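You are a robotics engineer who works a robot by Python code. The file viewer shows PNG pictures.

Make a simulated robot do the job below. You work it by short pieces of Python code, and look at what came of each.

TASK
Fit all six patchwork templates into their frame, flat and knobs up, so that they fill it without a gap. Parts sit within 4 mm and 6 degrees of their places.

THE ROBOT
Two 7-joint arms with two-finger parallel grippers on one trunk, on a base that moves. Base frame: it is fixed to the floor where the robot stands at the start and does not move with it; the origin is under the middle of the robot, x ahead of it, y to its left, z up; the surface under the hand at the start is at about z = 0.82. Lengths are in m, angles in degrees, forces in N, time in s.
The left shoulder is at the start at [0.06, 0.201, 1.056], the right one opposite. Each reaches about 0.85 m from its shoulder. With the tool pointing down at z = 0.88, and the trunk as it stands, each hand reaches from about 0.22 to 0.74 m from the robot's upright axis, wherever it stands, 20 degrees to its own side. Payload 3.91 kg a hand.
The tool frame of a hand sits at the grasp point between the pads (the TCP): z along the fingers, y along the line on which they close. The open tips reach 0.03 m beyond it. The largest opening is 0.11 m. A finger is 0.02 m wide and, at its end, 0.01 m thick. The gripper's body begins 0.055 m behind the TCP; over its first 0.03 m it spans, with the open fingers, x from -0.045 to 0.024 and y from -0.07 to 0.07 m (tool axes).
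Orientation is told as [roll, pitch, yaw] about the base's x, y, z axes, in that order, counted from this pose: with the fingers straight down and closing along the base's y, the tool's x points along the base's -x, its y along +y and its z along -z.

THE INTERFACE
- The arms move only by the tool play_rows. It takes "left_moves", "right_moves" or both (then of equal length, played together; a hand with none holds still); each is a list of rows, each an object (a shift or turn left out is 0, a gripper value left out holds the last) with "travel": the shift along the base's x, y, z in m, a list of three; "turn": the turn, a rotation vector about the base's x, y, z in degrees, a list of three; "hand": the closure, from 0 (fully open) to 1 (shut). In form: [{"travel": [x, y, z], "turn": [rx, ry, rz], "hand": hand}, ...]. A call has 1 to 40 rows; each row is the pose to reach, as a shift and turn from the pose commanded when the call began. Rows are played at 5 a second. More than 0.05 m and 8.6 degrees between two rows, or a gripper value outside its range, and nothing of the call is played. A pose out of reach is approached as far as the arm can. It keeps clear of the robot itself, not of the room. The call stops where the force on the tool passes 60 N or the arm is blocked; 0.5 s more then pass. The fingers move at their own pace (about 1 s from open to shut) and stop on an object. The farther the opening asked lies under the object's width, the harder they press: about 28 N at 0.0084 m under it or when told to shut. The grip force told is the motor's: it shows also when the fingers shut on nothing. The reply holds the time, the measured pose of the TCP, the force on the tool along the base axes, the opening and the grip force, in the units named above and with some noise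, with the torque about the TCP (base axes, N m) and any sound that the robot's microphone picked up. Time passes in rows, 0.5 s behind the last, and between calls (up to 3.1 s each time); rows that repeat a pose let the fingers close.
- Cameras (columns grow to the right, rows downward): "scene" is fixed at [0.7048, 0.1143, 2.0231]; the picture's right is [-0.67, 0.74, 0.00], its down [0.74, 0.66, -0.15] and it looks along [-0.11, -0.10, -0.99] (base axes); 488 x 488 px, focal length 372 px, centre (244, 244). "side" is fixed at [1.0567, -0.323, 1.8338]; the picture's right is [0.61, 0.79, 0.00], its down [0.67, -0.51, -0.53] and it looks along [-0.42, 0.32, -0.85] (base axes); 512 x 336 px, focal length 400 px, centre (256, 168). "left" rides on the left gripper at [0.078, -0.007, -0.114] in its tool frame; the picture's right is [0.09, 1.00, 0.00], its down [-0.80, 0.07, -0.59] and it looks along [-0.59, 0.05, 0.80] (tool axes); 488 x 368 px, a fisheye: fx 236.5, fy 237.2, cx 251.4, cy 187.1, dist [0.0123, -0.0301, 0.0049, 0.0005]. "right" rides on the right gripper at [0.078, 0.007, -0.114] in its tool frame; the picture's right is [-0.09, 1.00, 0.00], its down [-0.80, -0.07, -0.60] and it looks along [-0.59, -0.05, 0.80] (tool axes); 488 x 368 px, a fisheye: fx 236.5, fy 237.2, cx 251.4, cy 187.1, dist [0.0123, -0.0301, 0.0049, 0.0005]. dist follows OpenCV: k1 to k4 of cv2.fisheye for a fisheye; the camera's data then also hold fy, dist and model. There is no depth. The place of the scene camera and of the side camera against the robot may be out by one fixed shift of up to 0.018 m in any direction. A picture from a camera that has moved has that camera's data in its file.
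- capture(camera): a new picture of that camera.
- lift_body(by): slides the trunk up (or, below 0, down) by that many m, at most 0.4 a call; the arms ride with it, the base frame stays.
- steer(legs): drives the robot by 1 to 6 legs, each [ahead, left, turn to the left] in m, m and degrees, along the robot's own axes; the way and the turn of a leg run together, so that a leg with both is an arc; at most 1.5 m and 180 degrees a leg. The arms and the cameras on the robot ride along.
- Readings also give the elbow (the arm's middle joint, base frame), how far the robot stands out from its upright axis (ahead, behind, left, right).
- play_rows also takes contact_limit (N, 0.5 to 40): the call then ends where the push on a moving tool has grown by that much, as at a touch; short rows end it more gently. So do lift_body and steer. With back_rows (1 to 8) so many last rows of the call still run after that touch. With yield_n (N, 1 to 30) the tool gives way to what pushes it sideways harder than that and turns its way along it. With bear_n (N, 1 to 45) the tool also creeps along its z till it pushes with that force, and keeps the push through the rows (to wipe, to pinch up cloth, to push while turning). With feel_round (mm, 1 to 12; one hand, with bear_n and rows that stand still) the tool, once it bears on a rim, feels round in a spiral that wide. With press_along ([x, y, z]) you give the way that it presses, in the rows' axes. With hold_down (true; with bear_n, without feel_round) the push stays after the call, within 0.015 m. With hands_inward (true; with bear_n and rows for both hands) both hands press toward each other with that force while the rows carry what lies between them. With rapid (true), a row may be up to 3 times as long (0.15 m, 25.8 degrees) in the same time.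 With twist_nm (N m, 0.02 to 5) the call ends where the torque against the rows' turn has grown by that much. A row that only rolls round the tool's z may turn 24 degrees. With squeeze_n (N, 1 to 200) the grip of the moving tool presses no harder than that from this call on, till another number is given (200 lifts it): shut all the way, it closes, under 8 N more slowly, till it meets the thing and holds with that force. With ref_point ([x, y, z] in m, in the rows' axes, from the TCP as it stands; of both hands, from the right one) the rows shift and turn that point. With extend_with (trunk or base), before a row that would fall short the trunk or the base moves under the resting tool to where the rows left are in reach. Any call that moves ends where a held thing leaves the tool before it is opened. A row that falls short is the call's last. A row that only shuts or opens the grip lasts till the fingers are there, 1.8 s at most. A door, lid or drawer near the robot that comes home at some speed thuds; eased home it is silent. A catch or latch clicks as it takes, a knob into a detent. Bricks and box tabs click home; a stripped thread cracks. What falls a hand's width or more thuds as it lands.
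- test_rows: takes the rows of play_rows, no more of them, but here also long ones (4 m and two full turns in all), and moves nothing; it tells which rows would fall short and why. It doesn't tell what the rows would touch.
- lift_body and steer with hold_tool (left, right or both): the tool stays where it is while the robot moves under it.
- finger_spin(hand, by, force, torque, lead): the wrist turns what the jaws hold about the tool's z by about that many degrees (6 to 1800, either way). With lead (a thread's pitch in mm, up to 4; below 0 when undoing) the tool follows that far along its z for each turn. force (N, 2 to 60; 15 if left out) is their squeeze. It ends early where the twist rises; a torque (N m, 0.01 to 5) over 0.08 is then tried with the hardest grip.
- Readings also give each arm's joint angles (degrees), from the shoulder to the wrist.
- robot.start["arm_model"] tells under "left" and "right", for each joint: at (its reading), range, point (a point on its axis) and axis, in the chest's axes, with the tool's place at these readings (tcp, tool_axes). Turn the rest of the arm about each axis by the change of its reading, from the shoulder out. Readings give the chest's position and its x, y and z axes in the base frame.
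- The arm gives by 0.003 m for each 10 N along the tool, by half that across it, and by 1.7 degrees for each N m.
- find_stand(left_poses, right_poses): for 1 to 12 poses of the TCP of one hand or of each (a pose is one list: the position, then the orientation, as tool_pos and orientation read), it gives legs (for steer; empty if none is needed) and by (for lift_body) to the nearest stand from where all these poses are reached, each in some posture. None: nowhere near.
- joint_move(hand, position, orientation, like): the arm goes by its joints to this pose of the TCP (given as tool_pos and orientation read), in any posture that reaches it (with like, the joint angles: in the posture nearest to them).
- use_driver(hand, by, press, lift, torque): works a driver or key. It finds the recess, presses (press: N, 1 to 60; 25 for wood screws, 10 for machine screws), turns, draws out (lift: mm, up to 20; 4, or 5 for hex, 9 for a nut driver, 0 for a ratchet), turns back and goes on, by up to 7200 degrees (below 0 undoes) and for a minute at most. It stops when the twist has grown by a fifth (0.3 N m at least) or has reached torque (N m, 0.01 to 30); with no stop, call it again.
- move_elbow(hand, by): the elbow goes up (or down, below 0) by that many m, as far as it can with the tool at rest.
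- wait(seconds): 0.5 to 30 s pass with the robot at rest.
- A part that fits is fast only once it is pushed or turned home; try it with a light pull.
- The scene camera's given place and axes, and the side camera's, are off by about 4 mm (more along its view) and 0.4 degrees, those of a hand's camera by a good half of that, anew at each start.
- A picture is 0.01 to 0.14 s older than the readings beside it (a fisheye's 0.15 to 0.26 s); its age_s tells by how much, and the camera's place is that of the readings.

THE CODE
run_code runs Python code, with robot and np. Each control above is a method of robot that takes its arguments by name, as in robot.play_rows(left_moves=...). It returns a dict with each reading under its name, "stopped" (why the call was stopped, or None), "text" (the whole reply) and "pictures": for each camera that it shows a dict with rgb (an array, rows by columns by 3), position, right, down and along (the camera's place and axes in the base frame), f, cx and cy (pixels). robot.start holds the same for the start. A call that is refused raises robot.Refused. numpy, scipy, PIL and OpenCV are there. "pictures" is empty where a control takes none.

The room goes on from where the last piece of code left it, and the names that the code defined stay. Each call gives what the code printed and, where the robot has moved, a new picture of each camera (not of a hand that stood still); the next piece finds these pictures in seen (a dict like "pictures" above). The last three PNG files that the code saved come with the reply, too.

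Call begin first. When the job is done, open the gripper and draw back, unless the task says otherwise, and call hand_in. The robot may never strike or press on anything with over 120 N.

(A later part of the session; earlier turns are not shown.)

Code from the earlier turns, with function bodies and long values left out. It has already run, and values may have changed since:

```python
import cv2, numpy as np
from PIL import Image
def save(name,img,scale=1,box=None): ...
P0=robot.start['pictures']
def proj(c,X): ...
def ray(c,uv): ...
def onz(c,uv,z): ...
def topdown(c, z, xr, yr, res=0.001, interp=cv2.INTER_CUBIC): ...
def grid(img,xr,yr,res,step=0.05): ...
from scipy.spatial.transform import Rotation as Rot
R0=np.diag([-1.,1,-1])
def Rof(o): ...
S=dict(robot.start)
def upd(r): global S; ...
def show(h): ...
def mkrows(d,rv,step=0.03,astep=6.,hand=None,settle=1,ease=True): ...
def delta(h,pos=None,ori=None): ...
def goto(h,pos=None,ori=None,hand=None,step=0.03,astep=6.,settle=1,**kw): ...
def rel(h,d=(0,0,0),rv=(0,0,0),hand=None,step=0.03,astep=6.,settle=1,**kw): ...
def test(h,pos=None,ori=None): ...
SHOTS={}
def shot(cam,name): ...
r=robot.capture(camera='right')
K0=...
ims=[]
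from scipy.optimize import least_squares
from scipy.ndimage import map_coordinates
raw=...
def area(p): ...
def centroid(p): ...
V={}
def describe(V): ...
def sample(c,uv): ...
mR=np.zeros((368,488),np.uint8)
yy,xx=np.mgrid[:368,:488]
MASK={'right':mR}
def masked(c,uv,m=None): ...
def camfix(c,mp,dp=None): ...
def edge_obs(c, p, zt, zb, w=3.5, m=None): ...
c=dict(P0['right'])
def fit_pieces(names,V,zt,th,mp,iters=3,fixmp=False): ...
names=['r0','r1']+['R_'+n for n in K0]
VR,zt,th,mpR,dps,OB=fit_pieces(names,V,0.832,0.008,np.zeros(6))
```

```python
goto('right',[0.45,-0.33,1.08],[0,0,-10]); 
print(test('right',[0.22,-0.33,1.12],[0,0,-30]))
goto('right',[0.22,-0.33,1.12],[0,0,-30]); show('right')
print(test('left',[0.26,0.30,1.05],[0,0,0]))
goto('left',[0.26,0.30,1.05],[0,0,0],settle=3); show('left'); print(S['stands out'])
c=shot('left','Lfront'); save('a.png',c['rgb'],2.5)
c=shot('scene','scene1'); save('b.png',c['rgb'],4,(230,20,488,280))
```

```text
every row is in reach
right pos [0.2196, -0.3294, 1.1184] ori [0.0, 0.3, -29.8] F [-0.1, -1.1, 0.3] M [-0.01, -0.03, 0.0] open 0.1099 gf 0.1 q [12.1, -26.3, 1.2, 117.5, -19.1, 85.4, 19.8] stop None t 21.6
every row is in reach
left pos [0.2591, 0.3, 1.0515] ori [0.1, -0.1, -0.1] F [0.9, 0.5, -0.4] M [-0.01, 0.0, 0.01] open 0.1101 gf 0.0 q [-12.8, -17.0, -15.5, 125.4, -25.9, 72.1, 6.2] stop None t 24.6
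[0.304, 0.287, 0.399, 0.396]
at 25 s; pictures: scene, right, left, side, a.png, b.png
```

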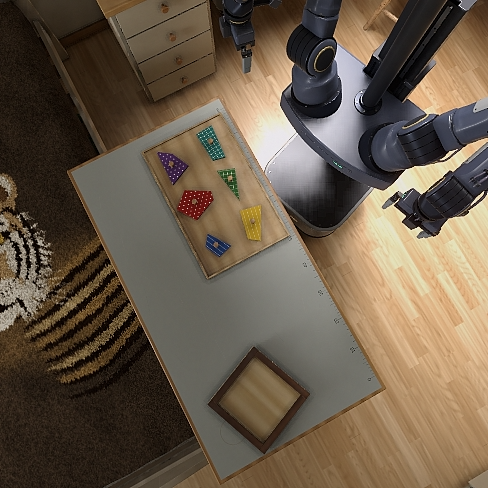

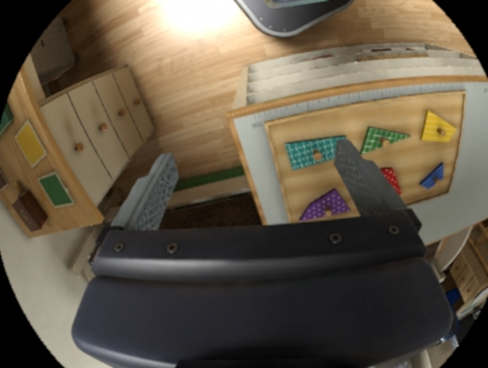

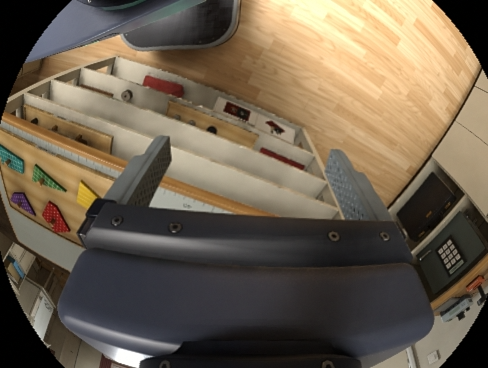

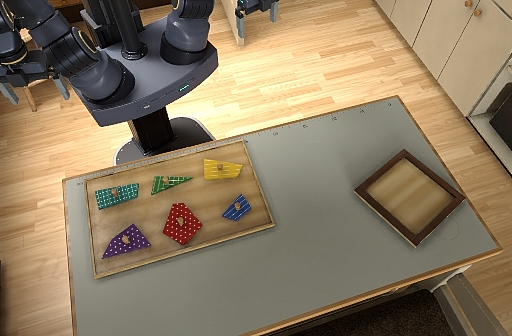

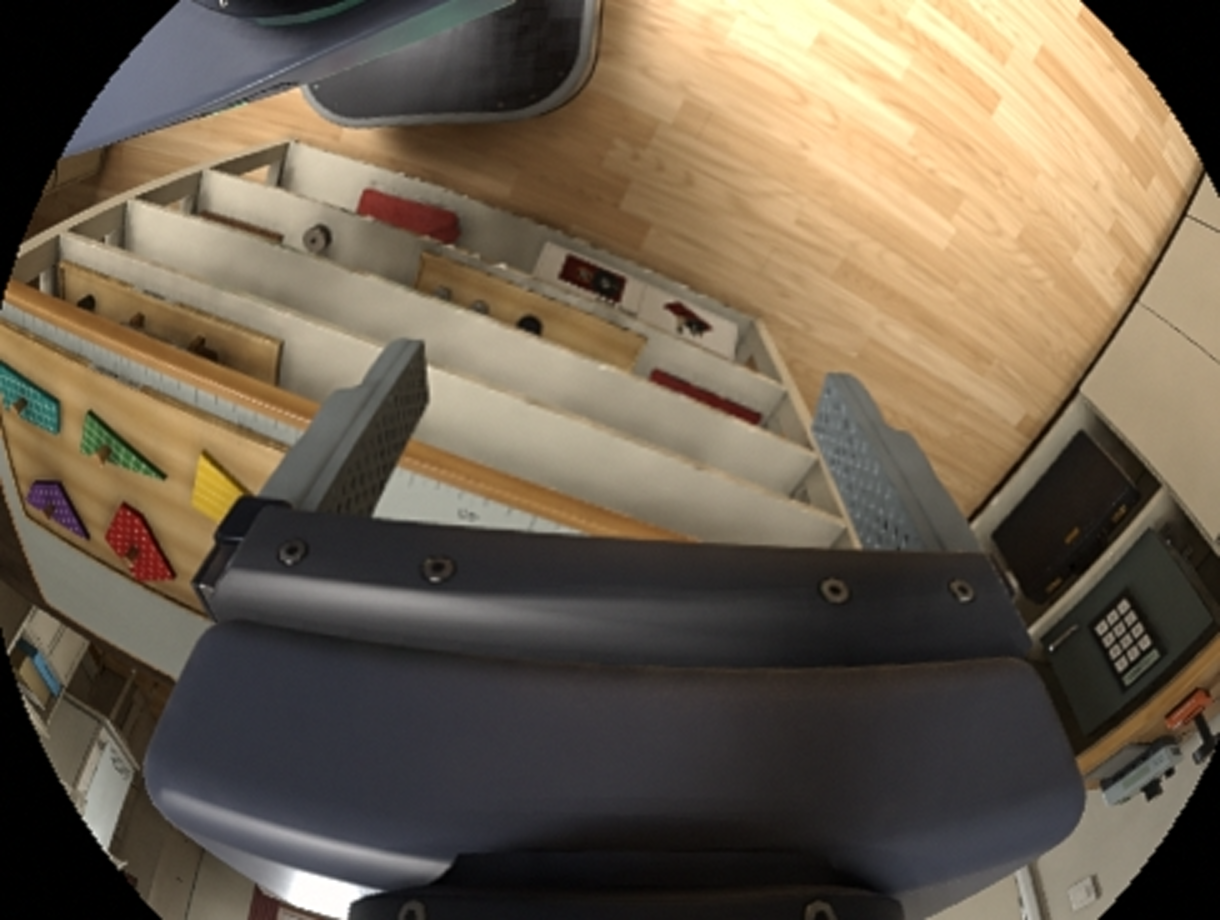

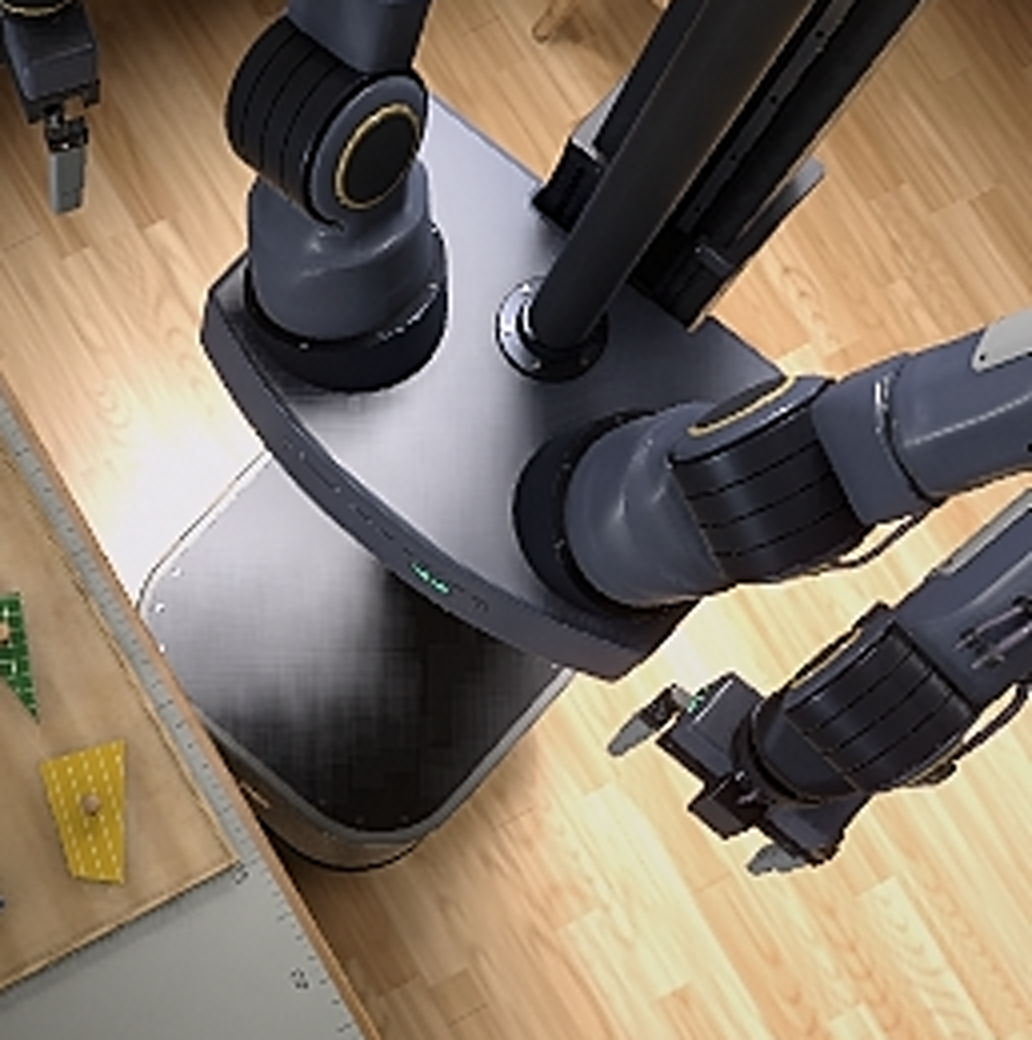

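```python
a=np.radians(-19.9); VV=np.array([np.cos(a),np.sin(a)]); UU=np.array([-np.sin(a),np.cos(a)])
def uvw(p): p=np.asarray(p); return np.stack([p[...,:2]@UU,p[...,:2]@VV],-1)
c=SHOTS['Lfront']
for z in (0.0,0.05,0.1):
    X=onz(c,np.array([(291,141),(760,320),(520,215)])/2.5,z); print('shelf',z,X.round(3).tolist(),uvw(X).round(3).tolist())
for z in (0.1,0.2,0.25,0.3):
    X=onz(c,np.array([(370,127),(530,118),(590,70),(603,10),(310,105)])/2.5,z); print('base',z,X[:,:2].round(3).tolist())
    X=onz(SHOTS['scene1'],np.array([(370,840),(230,750),(140,600),(570,690),(265,455)])/4+[230,20],z); print('   scene',X[:,:2].round(3).tolist())
X=onz(c,np.array([(0,282),(410,445),(690,540)])/2.5,0.82); print('top edge',uvw(X).round(3).tolist())
print(robot.find_stand(left_poses=[[0.96,0.29,0.87,0,0,-20],[0.96,0.41,0.87,0,0,-20],[0.84,0.35,0.87,0,0,-20],[0.96,0.35,0.97,0,0,-20]])['text'])
xr=(-0.8,1.5); yr=(-1.0,1.7)
Image.fromarray(grid(topdown(SHOTS['scene1'],0.0,xr,yr,0.0025),xr,yr,0.0025,0.2)).save('a.png')
Image.fromarray(grid(topdown(P0['side'],0.0,xr,yr,0.0025),xr,yr,0.0025,0.2)).save('b.png')
Image.fromarray(grid(topdown(c,0.0,xr,yr,0.0025),xr,yr,0.0025,0.2)).save('c.png')
```

```text
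shelf 0.0 [[0.268, -0.4, 0.0], [0.627, 0.615, 0.0], [0.445, 0.102, 0.0]] [[-0.285, 0.388], [0.792, 0.38], [0.248, 0.384]]
shelf 0.05 [[0.264, -0.37, 0.05], [0.608, 0.601, 0.05], [0.434, 0.11, 0.05]] [[-0.258, 0.375], [0.772, 0.367], [0.251, 0.37]]
shelf 0.1 [[0.261, -0.34, 0.1], [0.589, 0.587, 0.1], [0.422, 0.119, 0.1]] [[-0.231, 0.361], [0.753, 0.354], [0.255, 0.357]]
base 0.1 [[0.25, -0.168], [0.243, 0.13], [0.152, 0.226], [0.04, 0.239], [0.194, -0.295]]
   scene [[0.16, 0.18], [0.191, -0.037], [0.115, -0.262], [-0.174, 0.247], [-0.154, -0.272]]
base 0.2 [[0.244, -0.125], [0.237, 0.145], [0.154, 0.233], [0.053, 0.244], [0.193, -0.239]]
   scene [[0.188, 0.176], [0.217, -0.029], [0.146, -0.243], [-0.128, 0.24], [-0.109, -0.252]]
base 0.25 [[0.241, -0.103], [0.234, 0.153], [0.156, 0.236], [0.06, 0.247], [0.192, -0.212]]
   scene [[0.202, 0.175], [0.231, -0.025], [0.161, -0.233], [-0.105, 0.237], [-0.087, -0.242]]
base 0.3 [[0.238, -0.081], [0.231, 0.161], [0.157, 0.239], [0.067, 0.249], [0.191, -0.184]]
   scene [[0.216, 0.173], [0.244, -0.021], [0.176, -0.223], [-0.082, 0.233], [-0.065, -0.232]]
top edge [[-0.2, 0.358], [0.291, 0.352], [0.522, 0.347]]
legs: [[0.225, 0.45, 0.0], [0.0, 0.0, -90.0]]
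by: 0.0
at 25 s; pictures: scene, side, a.png, b.png, c.png
```

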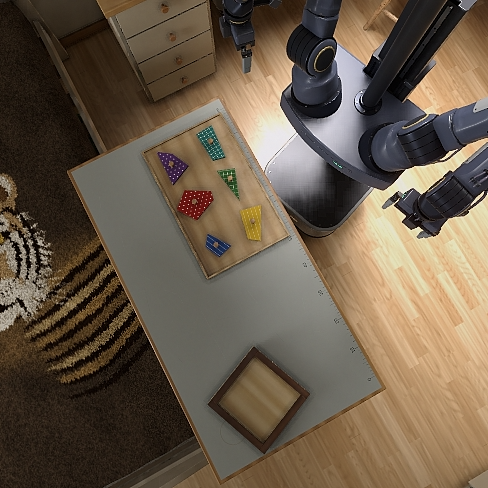

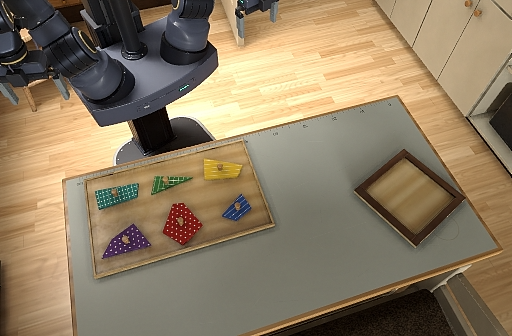

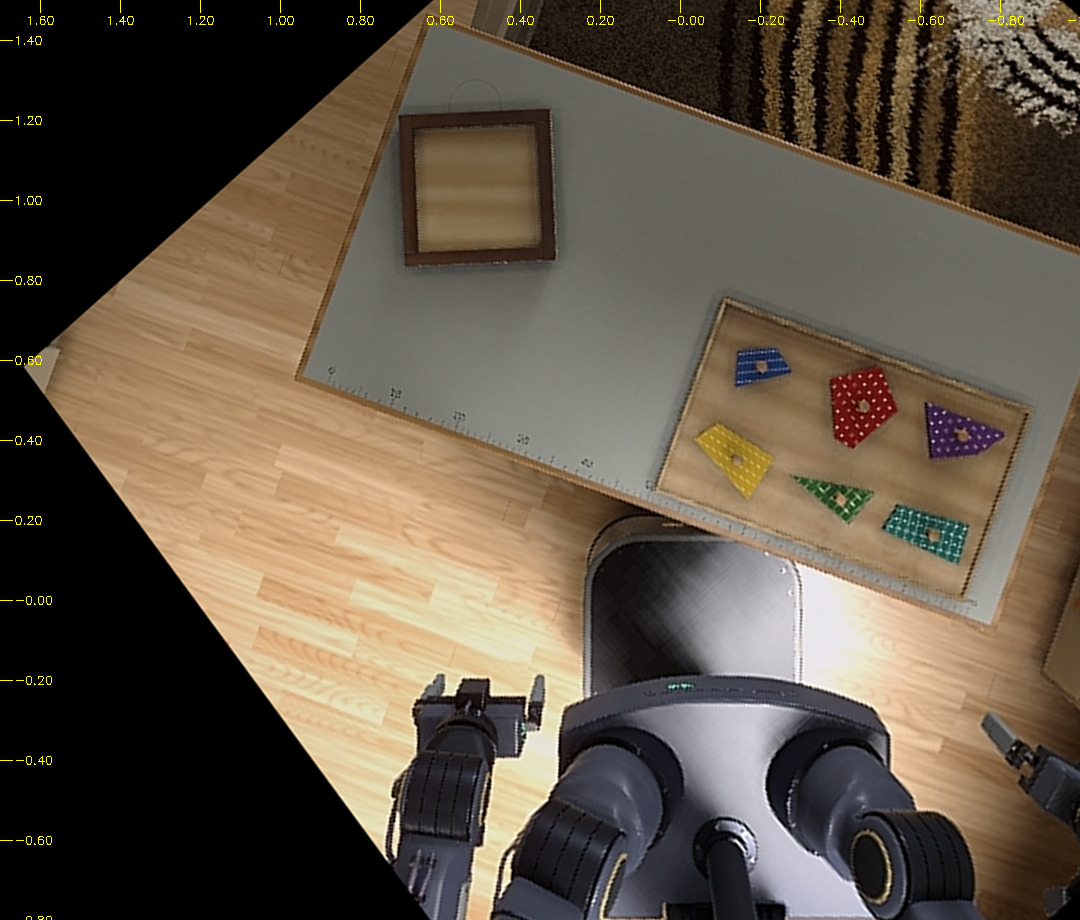

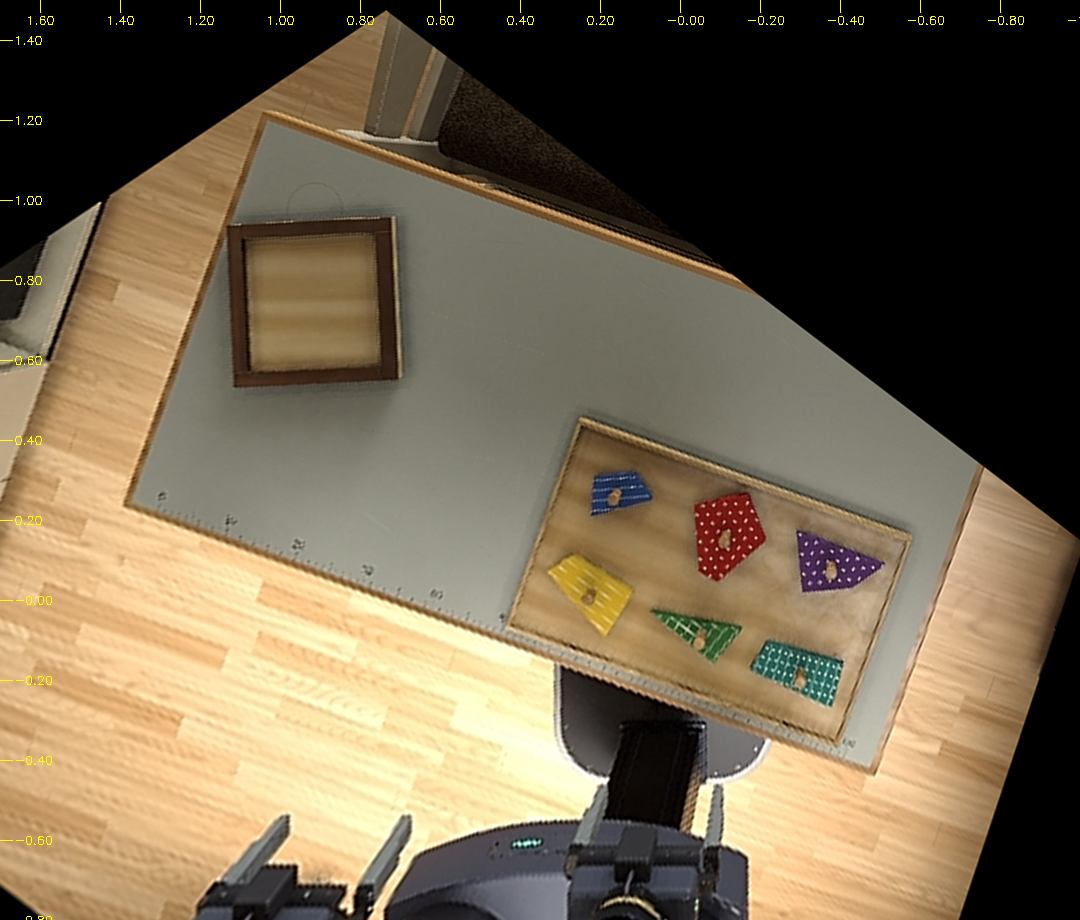

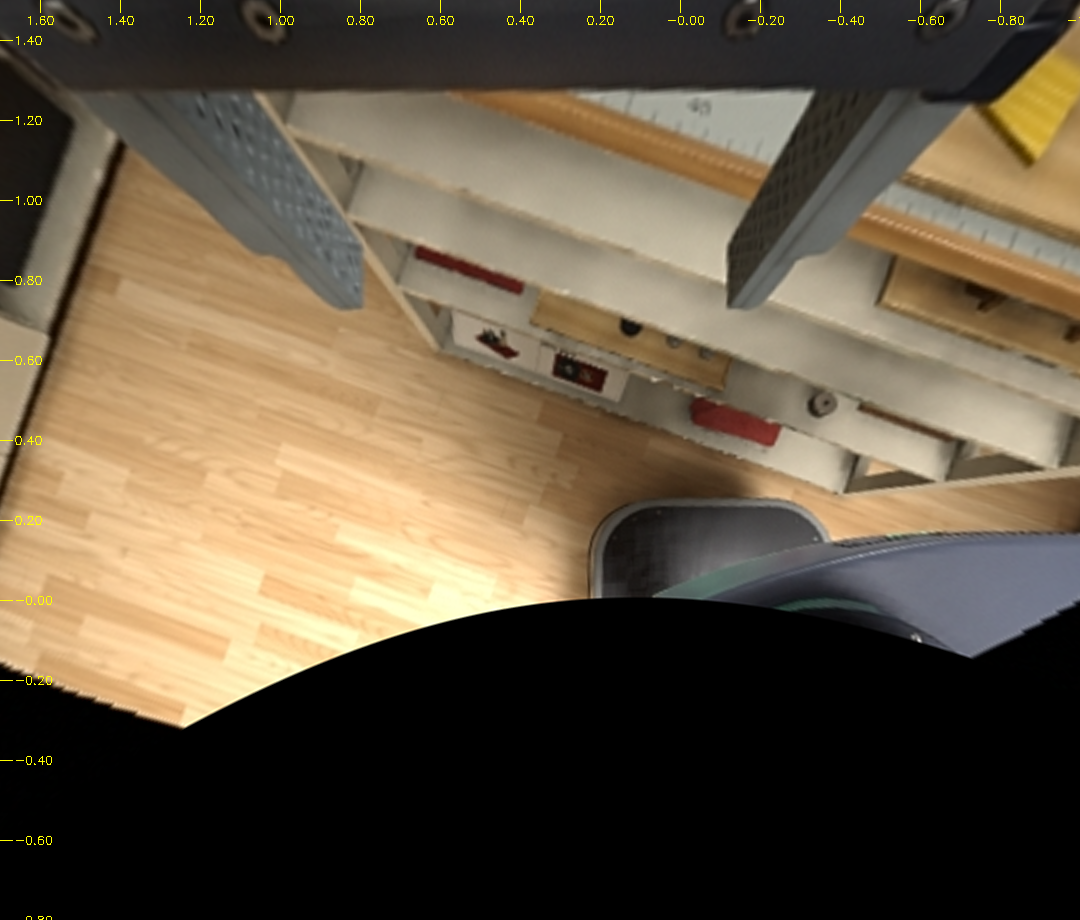

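```python
def rpose(): return np.array(S['robot x, y, heading'],float)
def leg_to(u,v,hd=None):
    p=rpose(); t=u*UU+v*VV-p[:2]; h=np.radians(p[2])
    return [float(t@[np.cos(h),np.sin(h)]),float(t@[-np.sin(h),np.cos(h)]),0.0]
r=upd(robot.steer(legs=[leg_to(0.36,-0.09)])); print(r['stopped'],rpose(),uvw(rpose()))
r=upd(robot.steer(legs=[[0,0,-109.9-rpose()[2]]])); print(r['stopped'],rpose(),uvw(rpose()))
print(r['text'])
```

```text
None [0.0321 0.3616 0.4   ] [ 0.35093437 -0.092898  ]
None [ 3.760e-02  3.637e-01 -1.109e+02] [ 0.35478106 -0.08844121]
clock: 32.2
left_tool_pos: [0.2255, 0.0147, 1.0504]
left_orientation: [0.0, 0.0, -110.9]
left_force: [0.9, 0.7, -0.2]
left_moment: [-0.01, 0.02, -0.02]
left_opening: 0.1101
left_grasp_force: 0.1
left_joint angles: [-12.8, -16.9, -15.6, 125.3, -25.9, 72.1, 6.1]
left_elbow: [0.3596, 0.2789, 1.3505]
right_tool_pos: [-0.3505, 0.2764, 1.1201]
right_orientation: [0.1, 0.3, -140.7]
right_force: [0.1, 0.6, 0.7]
right_moment: [-0.02, 0.01, 0.03]
right_opening: 0.1099
right_grasp_force: 0.1
right_joint angles: [12.1, -26.3, 1.2, 117.5, -19.0, 85.3, 19.9]
right_elbow: [-0.191, 0.5451, 1.3511]
trunk travel left (down, up): [-0.5, 0.09]
robot x, y, heading: [0.0376, 0.3637, -110.9]
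stands out: [0.304, 0.287, 0.398, 0.395]
chest position: [0.0356, 0.363, 1.055]
chest axes: [[-0.3561, -0.9345, -0.0002], [0.9345, -0.3561, 0.0], [0.0, -0.0002, 1.0]]
at 32 s; pictures: scene, right, left, side
```

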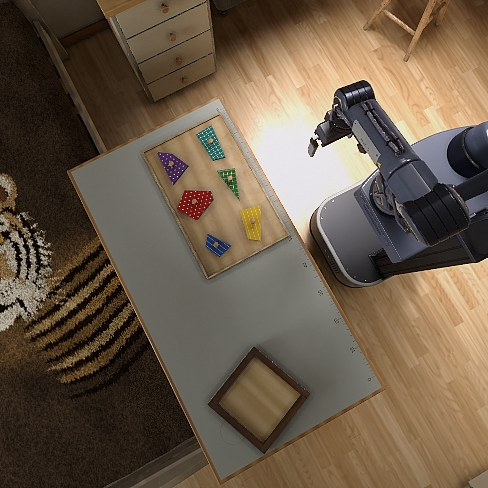

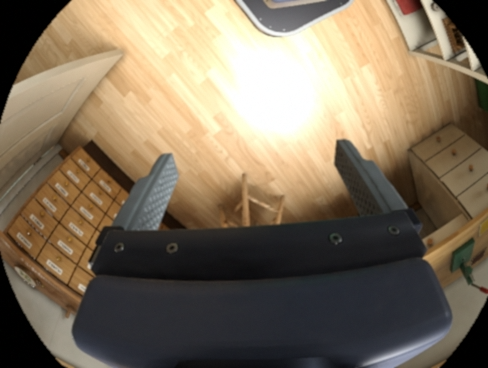

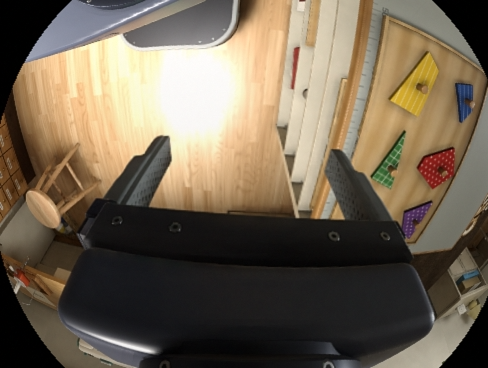

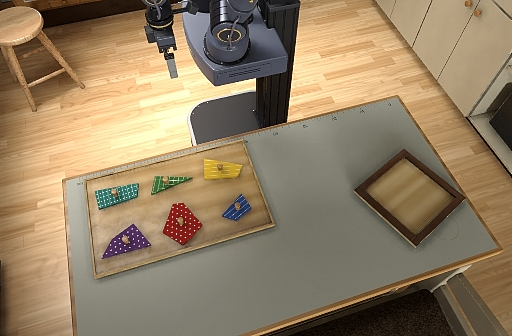

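```python
l=leg_to(0.33,0.045); l[2]=-109.9-rpose()[2]
r=upd(robot.steer(legs=[l])); print(r['stopped'],rpose(),uvw(rpose())); show('left')
for n in VR:
    cc=centroid(VR[n])
    for yaw in (-110,-60):
        print(n,yaw,test('left',[cc[0],cc[1],0.93],[0,0,yaw]))
```

```text
None [   0.1501    0.2968 -110.1   ] [0.33016849 0.0401126 ]
left pos [0.3483, -0.0497, 1.0514] ori [-0.1, 0.1, -110.0] F [-0.5, 0.3, 0.0] M [-0.02, -0.02, -0.01] open 0.1101 gf 0.0 q [-12.8, -17.0, -15.6, 125.3, -25.9, 72.1, 6.1] stop None t 33.9
teal -110 every row is in reach
teal -60 every row is in reach
green -110 every row is in reach
green -60 every row is in reach
yellow -110 every row is in reach
yellow -60 every row is in reach
blue -110 every row is in reach
blue -60 every row is in reach
red -110 every row is in reach
red -60 every row is in reach
purple -110 every row is in reach
purple -60 every row is in reach
at 34 s; pictures: scene, right, left, side
```

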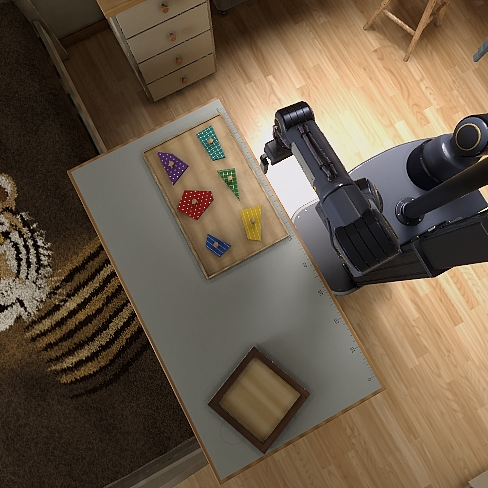

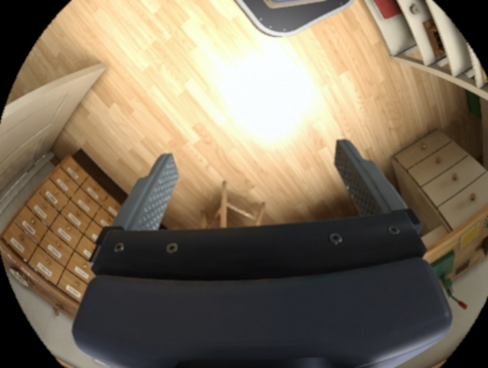

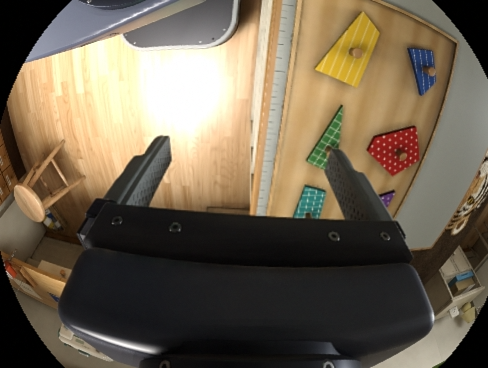

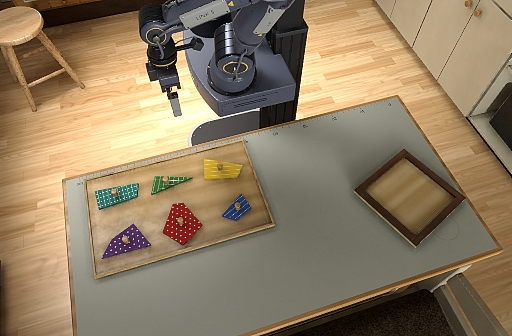

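```python
def dirv(yaw): return np.array([np.cos(np.radians(yaw)),np.sin(np.radians(yaw))])
def view(name,xy,yaw,z=0.925,off=0.025):
    p=np.r_[np.array(xy)+off*dirv(yaw),z]
    t=test('left',p,[0,0,yaw])
    if 'every row' not in t: print(name,t); return None
    r=goto('left',p,[0,0,yaw],settle=4); show('left')
    return shot('left',name)
goto('left',[0.48,-0.15,1.0],[0,0,-90],settle=4); shot('left','L0')
plan=[('green',-100),('teal',-100),('purple',-60),('red',-60),('blue',-40),('yellow',-40),('red',0),('green',20)]
LN=['L0']
for n,yaw in plan:
    nm='L_%s_%d'%(n,yaw)
    if view(nm,centroid(VR[n]),yaw) is not None: LN.append(nm)
ims=[SHOTS[n]['rgb'] for n in LN]
while len(ims)<9: ims.append(ims[0]*0)
Image.fromarray(np.vstack([np.hstack(ims[i:i+3]) for i in (0,3,6)])).save('a.png')
```

```text
left pos [0.4394, -0.1968, 0.9239] ori [0.2, -0.1, -99.9] F [-0.2, -0.2, -0.4] M [-0.02, -0.04, 0.0] open 0.1101 gf 0.1 q [6.1, 20.1, -32.7, 105.7, -7.6, 45.2, -21.1] stop None t 39.0
left pos [0.3896, -0.3286, 0.9258] ori [0.2, -0.1, -99.9] F [0.7, 0.5, 0.2] M [0.01, 0.03, -0.01] open 0.1101 gf 0.0 q [6.0, 38.6, -28.7, 77.0, -0.3, 58.2, -17.4] stop None t 41.7
left pos [0.5502, -0.3664, 0.9247] ori [0.0, 0.4, -60.3] F [-0.8, -0.2, -0.7] M [-0.03, -0.01, -0.01] open 0.1101 gf 0.1 q [25.6, 48.5, -33.4, 49.8, 11.2, 72.1, 1.8] stop None t 44.4
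left pos [0.5906, -0.2268, 0.9252] ori [-0.2, -0.1, -59.8] F [0.2, -0.2, 0.0] M [-0.02, 0.0, 0.0] open 0.1101 gf 0.1 q [25.7, 28.9, -36.2, 83.8, 6.8, 55.0, -8.6] stop None t 46.7
left pos [0.6554, -0.0732, 0.9276] ori [-0.3, -0.3, -40.1] F [0.5, -0.1, -0.1] M [0.01, -0.03, 0.01] open 0.1101 gf 0.0 q [35.7, 17.1, -44.3, 100.0, 10.4, 47.9, -12.4] stop None t 49.6
left pos [0.5199, -0.0392, 0.9217] ori [0.3, -0.1, -40.1] F [-0.4, -0.1, -0.2] M [0.02, 0.03, 0.01] open 0.1101 gf 0.0 q [14.0, 0.0, -45.0, 125.7, -17.0, 38.2, 22.7] stop None t 51.9
left pos [0.6029, -0.2043, 0.9262] ori [-0.1, 0.2, 0.3] F [0.3, -0.7, 0.5] M [0.0, -0.02, -0.02] open 0.1101 gf 0.0 q [23.1, 28.9, -43.8, 86.2, 12.2, 54.7, 44.7] stop None t 54.6
left pos [0.4686, -0.1638, 0.9245] ori [0.2, 0.1, 20.0] F [-0.2, -0.5, -0.2] M [0.03, -0.02, 0.0] open 0.1101 gf 0.0 q [-8.0, 21.5, -57.3, 110.3, 6.0, 43.3, 81.0] stop None t 56.9
at 57 s; pictures: scene, left, side, a.png
```

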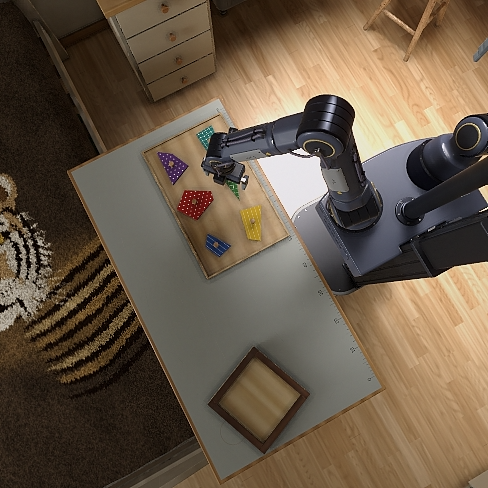

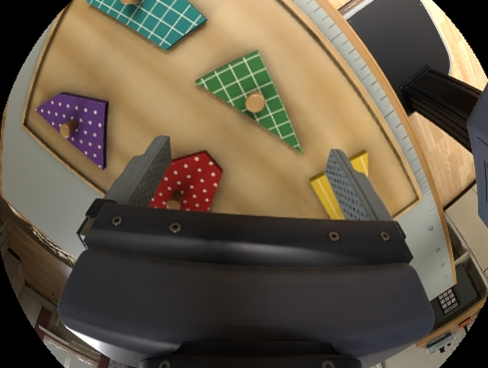

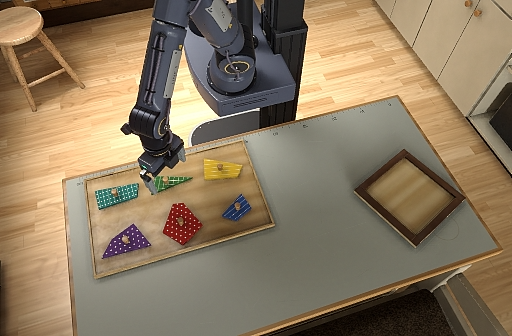

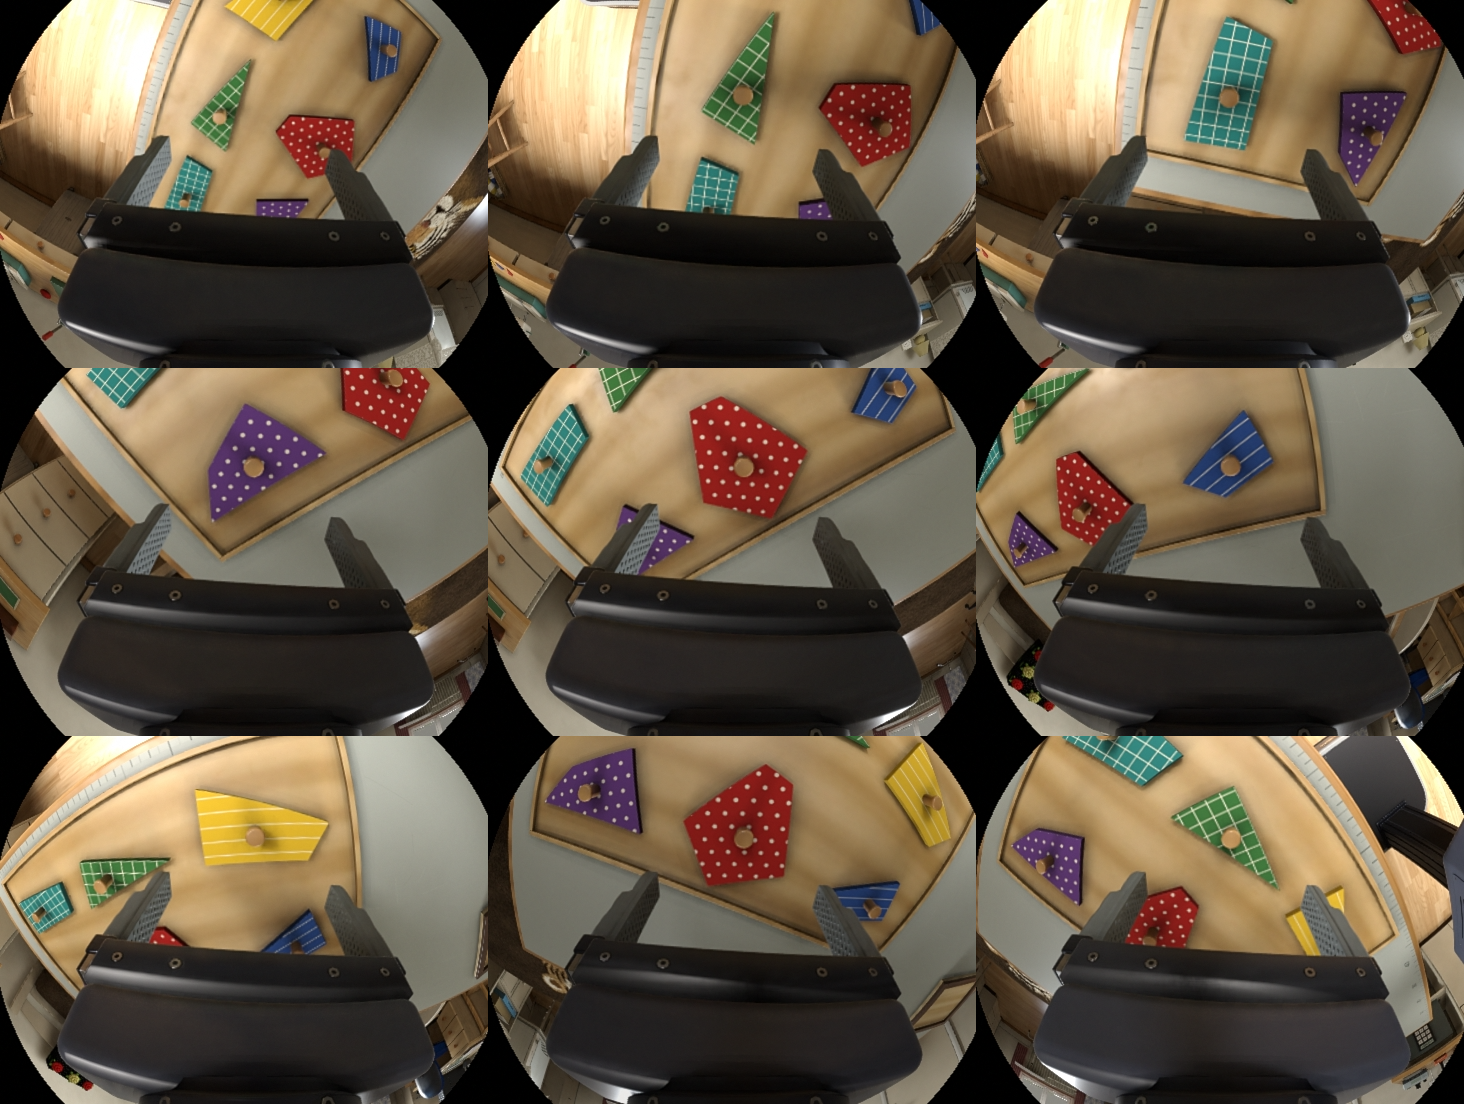

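```python
mL=np.zeros((368,488),np.uint8)
cv2.fillPoly(mL,[np.array([(0,250),(74,225),(92,194),(104,192),(130,155),(156,131),(174,131),(176,162),(156,204),(340,214),(321,172),(326,144),(346,145),(372,172),(395,216),(418,240),(488,260),(488,368),(0,368)])],1)
mL[np.hypot(xx-251,yy-187)>245]=1; mL[:4]=1; mL[:,:4]=1; mL[:,-4:]=1
MASK['left']=mL
def overlay(c,polys,scale=3,box=None,col=(255,0,255),pts=None):
    img=c['rgb']; x0=y0=0
    if box is not None: x0,y0,x1,y1=box; img=img[y0:y1,x0:x1]
    img=cv2.resize(np.ascontiguousarray(img),None,fx=scale,fy=scale,interpolation=cv2.INTER_CUBIC)
    for P in polys:
        P=np.asarray(P); Q=np.concatenate([np.linspace(P[i],P[(i+1)%len(P)],12) for i in range(len(P))])
        uv=(proj(c,Q)-[x0,y0]+0.5)*scale-0.5
        cv2.polylines(img,[np.round(uv*16).astype(np.int32)],True,col,1,cv2.LINE_AA,4)
    if pts is not None:
        for u in pts: cv2.circle(img,tuple(np.round(((u-[x0,y0]+0.5)*scale-0.5)).astype(int).tolist()),1,(0,255,255),-1)
    return img
def P3(p,z): return np.c_[p,np.full(len(p),z)]
ims=[overlay(SHOTS[n],[P3(VR[k],zt) for k in VR],1.5,(0,0,488,220)) for n in LN[1:]]
Image.fromarray(np.vstack([np.hstack(ims[i:i+2]) for i in (0,2,4,6)])).save('a.png')
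VL,ztL,thL,mpL,dpsL,OB=fit_pieces(LN,VR,zt,0.007,np.zeros(6),iters=4)
describe(VL)
ims=[overlay(camfix(SHOTS[n],mpL,dpsL[j]),[P3(VL[k],ztL) for k in VL],1.5,(0,0,488,220)) for j,n in enumerate(LN)][1:]
Image.fromarray(np.vstack([np.hstack(ims[i:i+2]) for i in (0,2,4,6)])).save('b.png')
```

```text
0 n 1992 med px 0.2374535014519546 zt 0.8349846484350089 th 0.00595964573166389 mp [ 0.15  0.61 -0.73] [-0.13  0.16 -0.05]
1 n 2183 med px 0.16812253057444726 zt 0.8340967698121959 th 0.006833489074568848 mp [0.59 0.44 0.23] [ 0.01  0.25 -0.17]
2 n 2211 med px 0.15975408208491884 zt 0.8342954936800909 th 0.007150780167086926 mp [0.64 0.64 0.35] [ 0.05  0.27 -0.19]
3 n 2230 med px 0.15731431830934534 zt 0.8343166016522746 th 0.007214941231203607 mp [0.68 0.66 0.37] [ 0.05  0.27 -0.2 ]
[[ 0.11 -0.44 -0.05]
 [-0.05  0.48 -0.13]
 [ 0.73 -0.06 -0.07]
 [-0.16 -0.    0.14]
 [-0.12 -0.12  0.01]
 [-0.07  0.11  0.83]
 [ 0.02  0.08 -0.2 ]
 [ 0.07 -0.13  0.37]
 [ 0.01  0.11 -0.02]] [[-0.17 -0.02  0.  ]
 [ 0.02  0.05  0.02]
 [-0.   -0.02  0.01]
 [ 0.    0.02  0.02]
 [-0.02  0.01  0.  ]
 [ 0.01  0.1  -0.08]
 [ 0.05  0.    0.  ]
 [-0.01 -0.27 -0.01]
 [ 0.19  0.   -0.01]]
teal L [121.1  61.1 106.7  43.4] ang [ 82.3  80.7  90.  107.1] area 5863 c [ 0.3946 -0.3025]
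green L [ 58.3 133.4 120.1] ang [89.8 64.2 25.9] area 3504 c [ 0.4472 -0.1671]
yellow L [117.5  70.2  95.2  39.7] ang [ 80.9  73.2  89.7 116.2] area 5641 c [ 0.5016 -0.0205]
blue L [85.2 42.8 55.3 52.7] ang [ 71.3  71.  118.9  98.7] area 3163 c [ 0.6352 -0.0542]
red L [28.7 86.1 67.9 73.8 87.2] ang [124.  109.5 109.1  97.4  99.9] area 7705 c [ 0.5793 -0.2018]
purple L [ 67.6  53.8 128.   82.6] ang [ 90.  151.1  55.1  63.8] area 5619 c [ 0.5382 -0.3433]
side 0.17746965565277867
at 57 s; pictures: a.png, b.png
```

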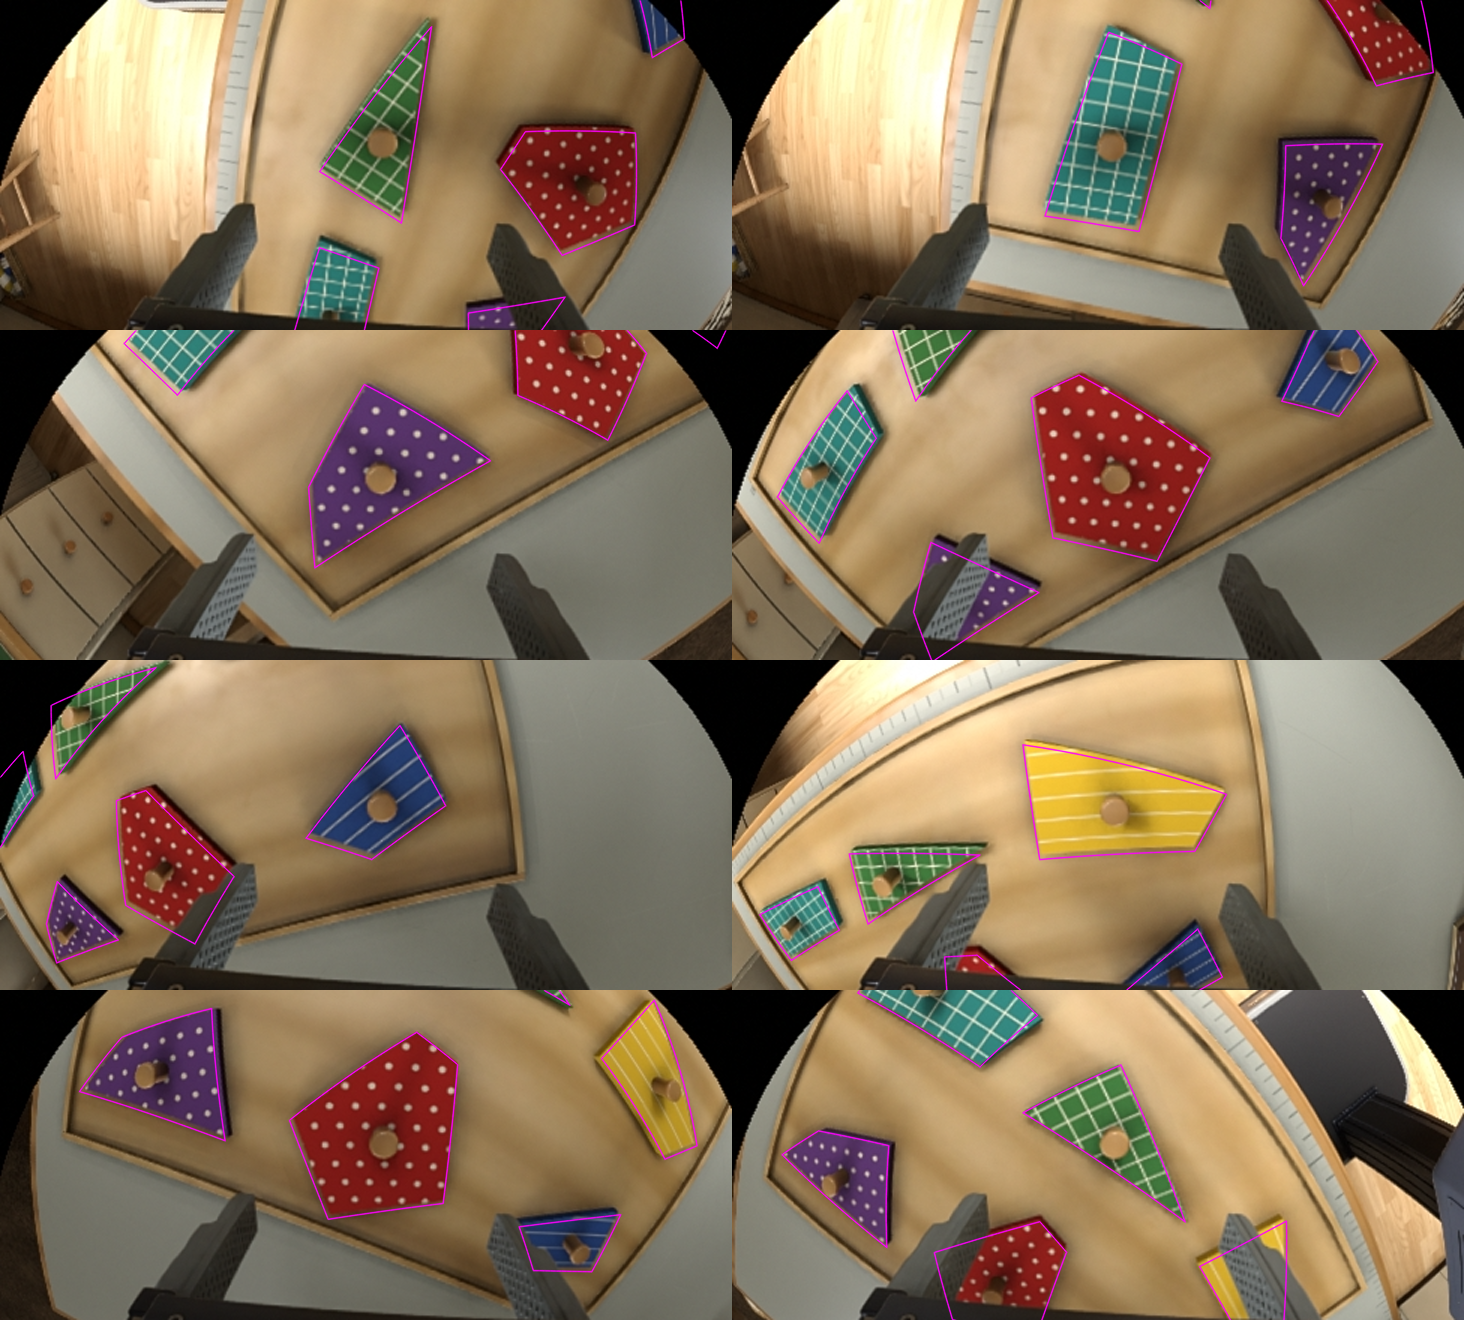

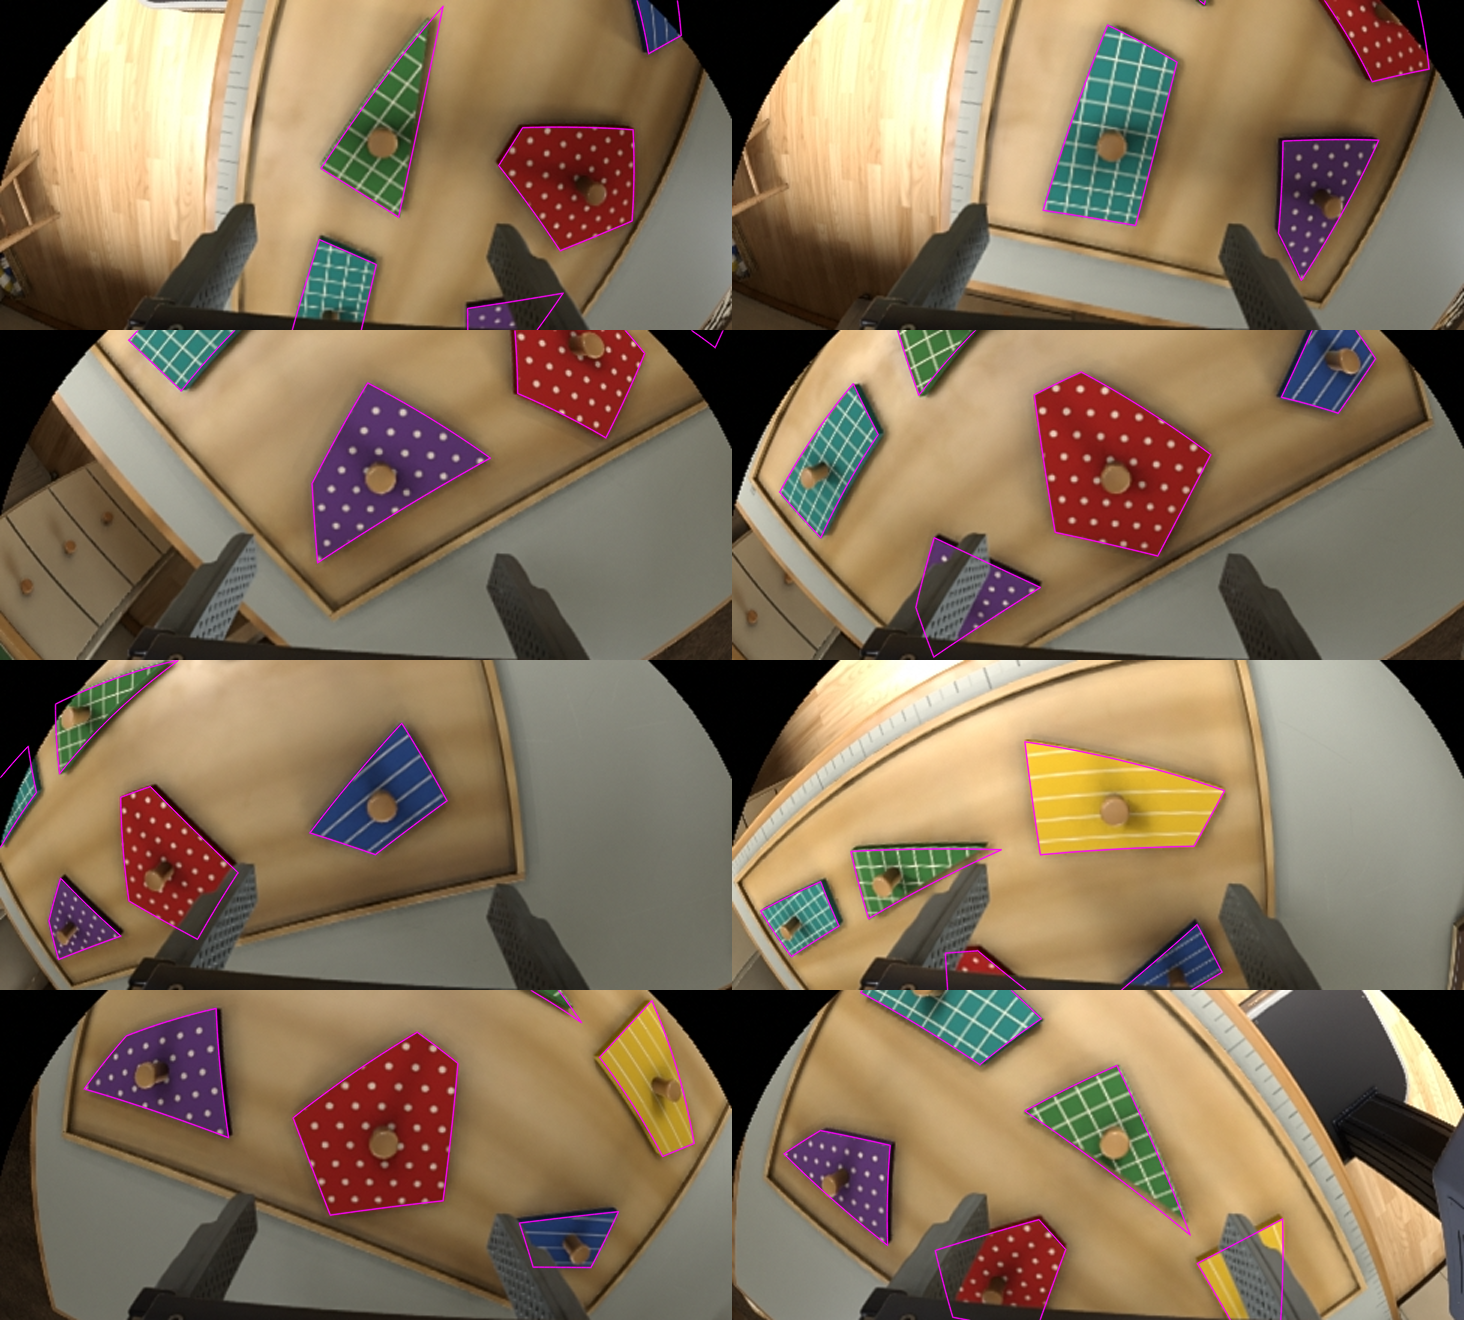

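```python
j=LN.index('L_green_-100'); c=camfix(SHOTS[LN[j]],mpL,dpsL[j])
ob=edge_obs(c,VL['green'],ztL,ztL-thL)
a1=overlay(c,[P3(VL['green'],ztL)],6,(200,0,310,155),pts=[o[2] for o in ob])
j=LN.index('L_teal_-100'); c=camfix(SHOTS[LN[j]],mpL,dpsL[j])
ob=edge_obs(c,VL['teal'],ztL,ztL-thL)
a2=overlay(c,[P3(VL['teal'],ztL)],6,(200,0,310,155),pts=[o[2] for o in ob])
Image.fromarray(np.hstack([a1,a2])).save('a.png')
c=SHOTS['L_green_-100']; print(c['rgb'][60,270:288].tolist()); 
c=SHOTS['L_red_-60']; print(c['rgb'][80,198:214].tolist()); 
```

```text
[[58, 95, 49], [51, 93, 44], [52, 96, 46], [54, 97, 47], [60, 99, 52], [85, 117, 74], [118, 145, 104], [144, 166, 128], [132, 148, 113], [89, 95, 63], [70, 63, 35], [84, 69, 42], [94, 76, 47], [104, 84, 54], [113, 91, 58], [125, 102, 66], [137, 112, 74], [143, 118, 78]]
[[149, 123, 89], [148, 122, 89], [145, 120, 88], [140, 115, 85], [139, 115, 86], [133, 110, 82], [133, 108, 81], [141, 103, 80], [139, 76, 59], [140, 49, 38], [144, 35, 29], [150, 32, 28], [152, 33, 28], [150, 31, 27], [152, 33, 28], [152, 32, 28]]
at 57 s; pictures: a.png
```

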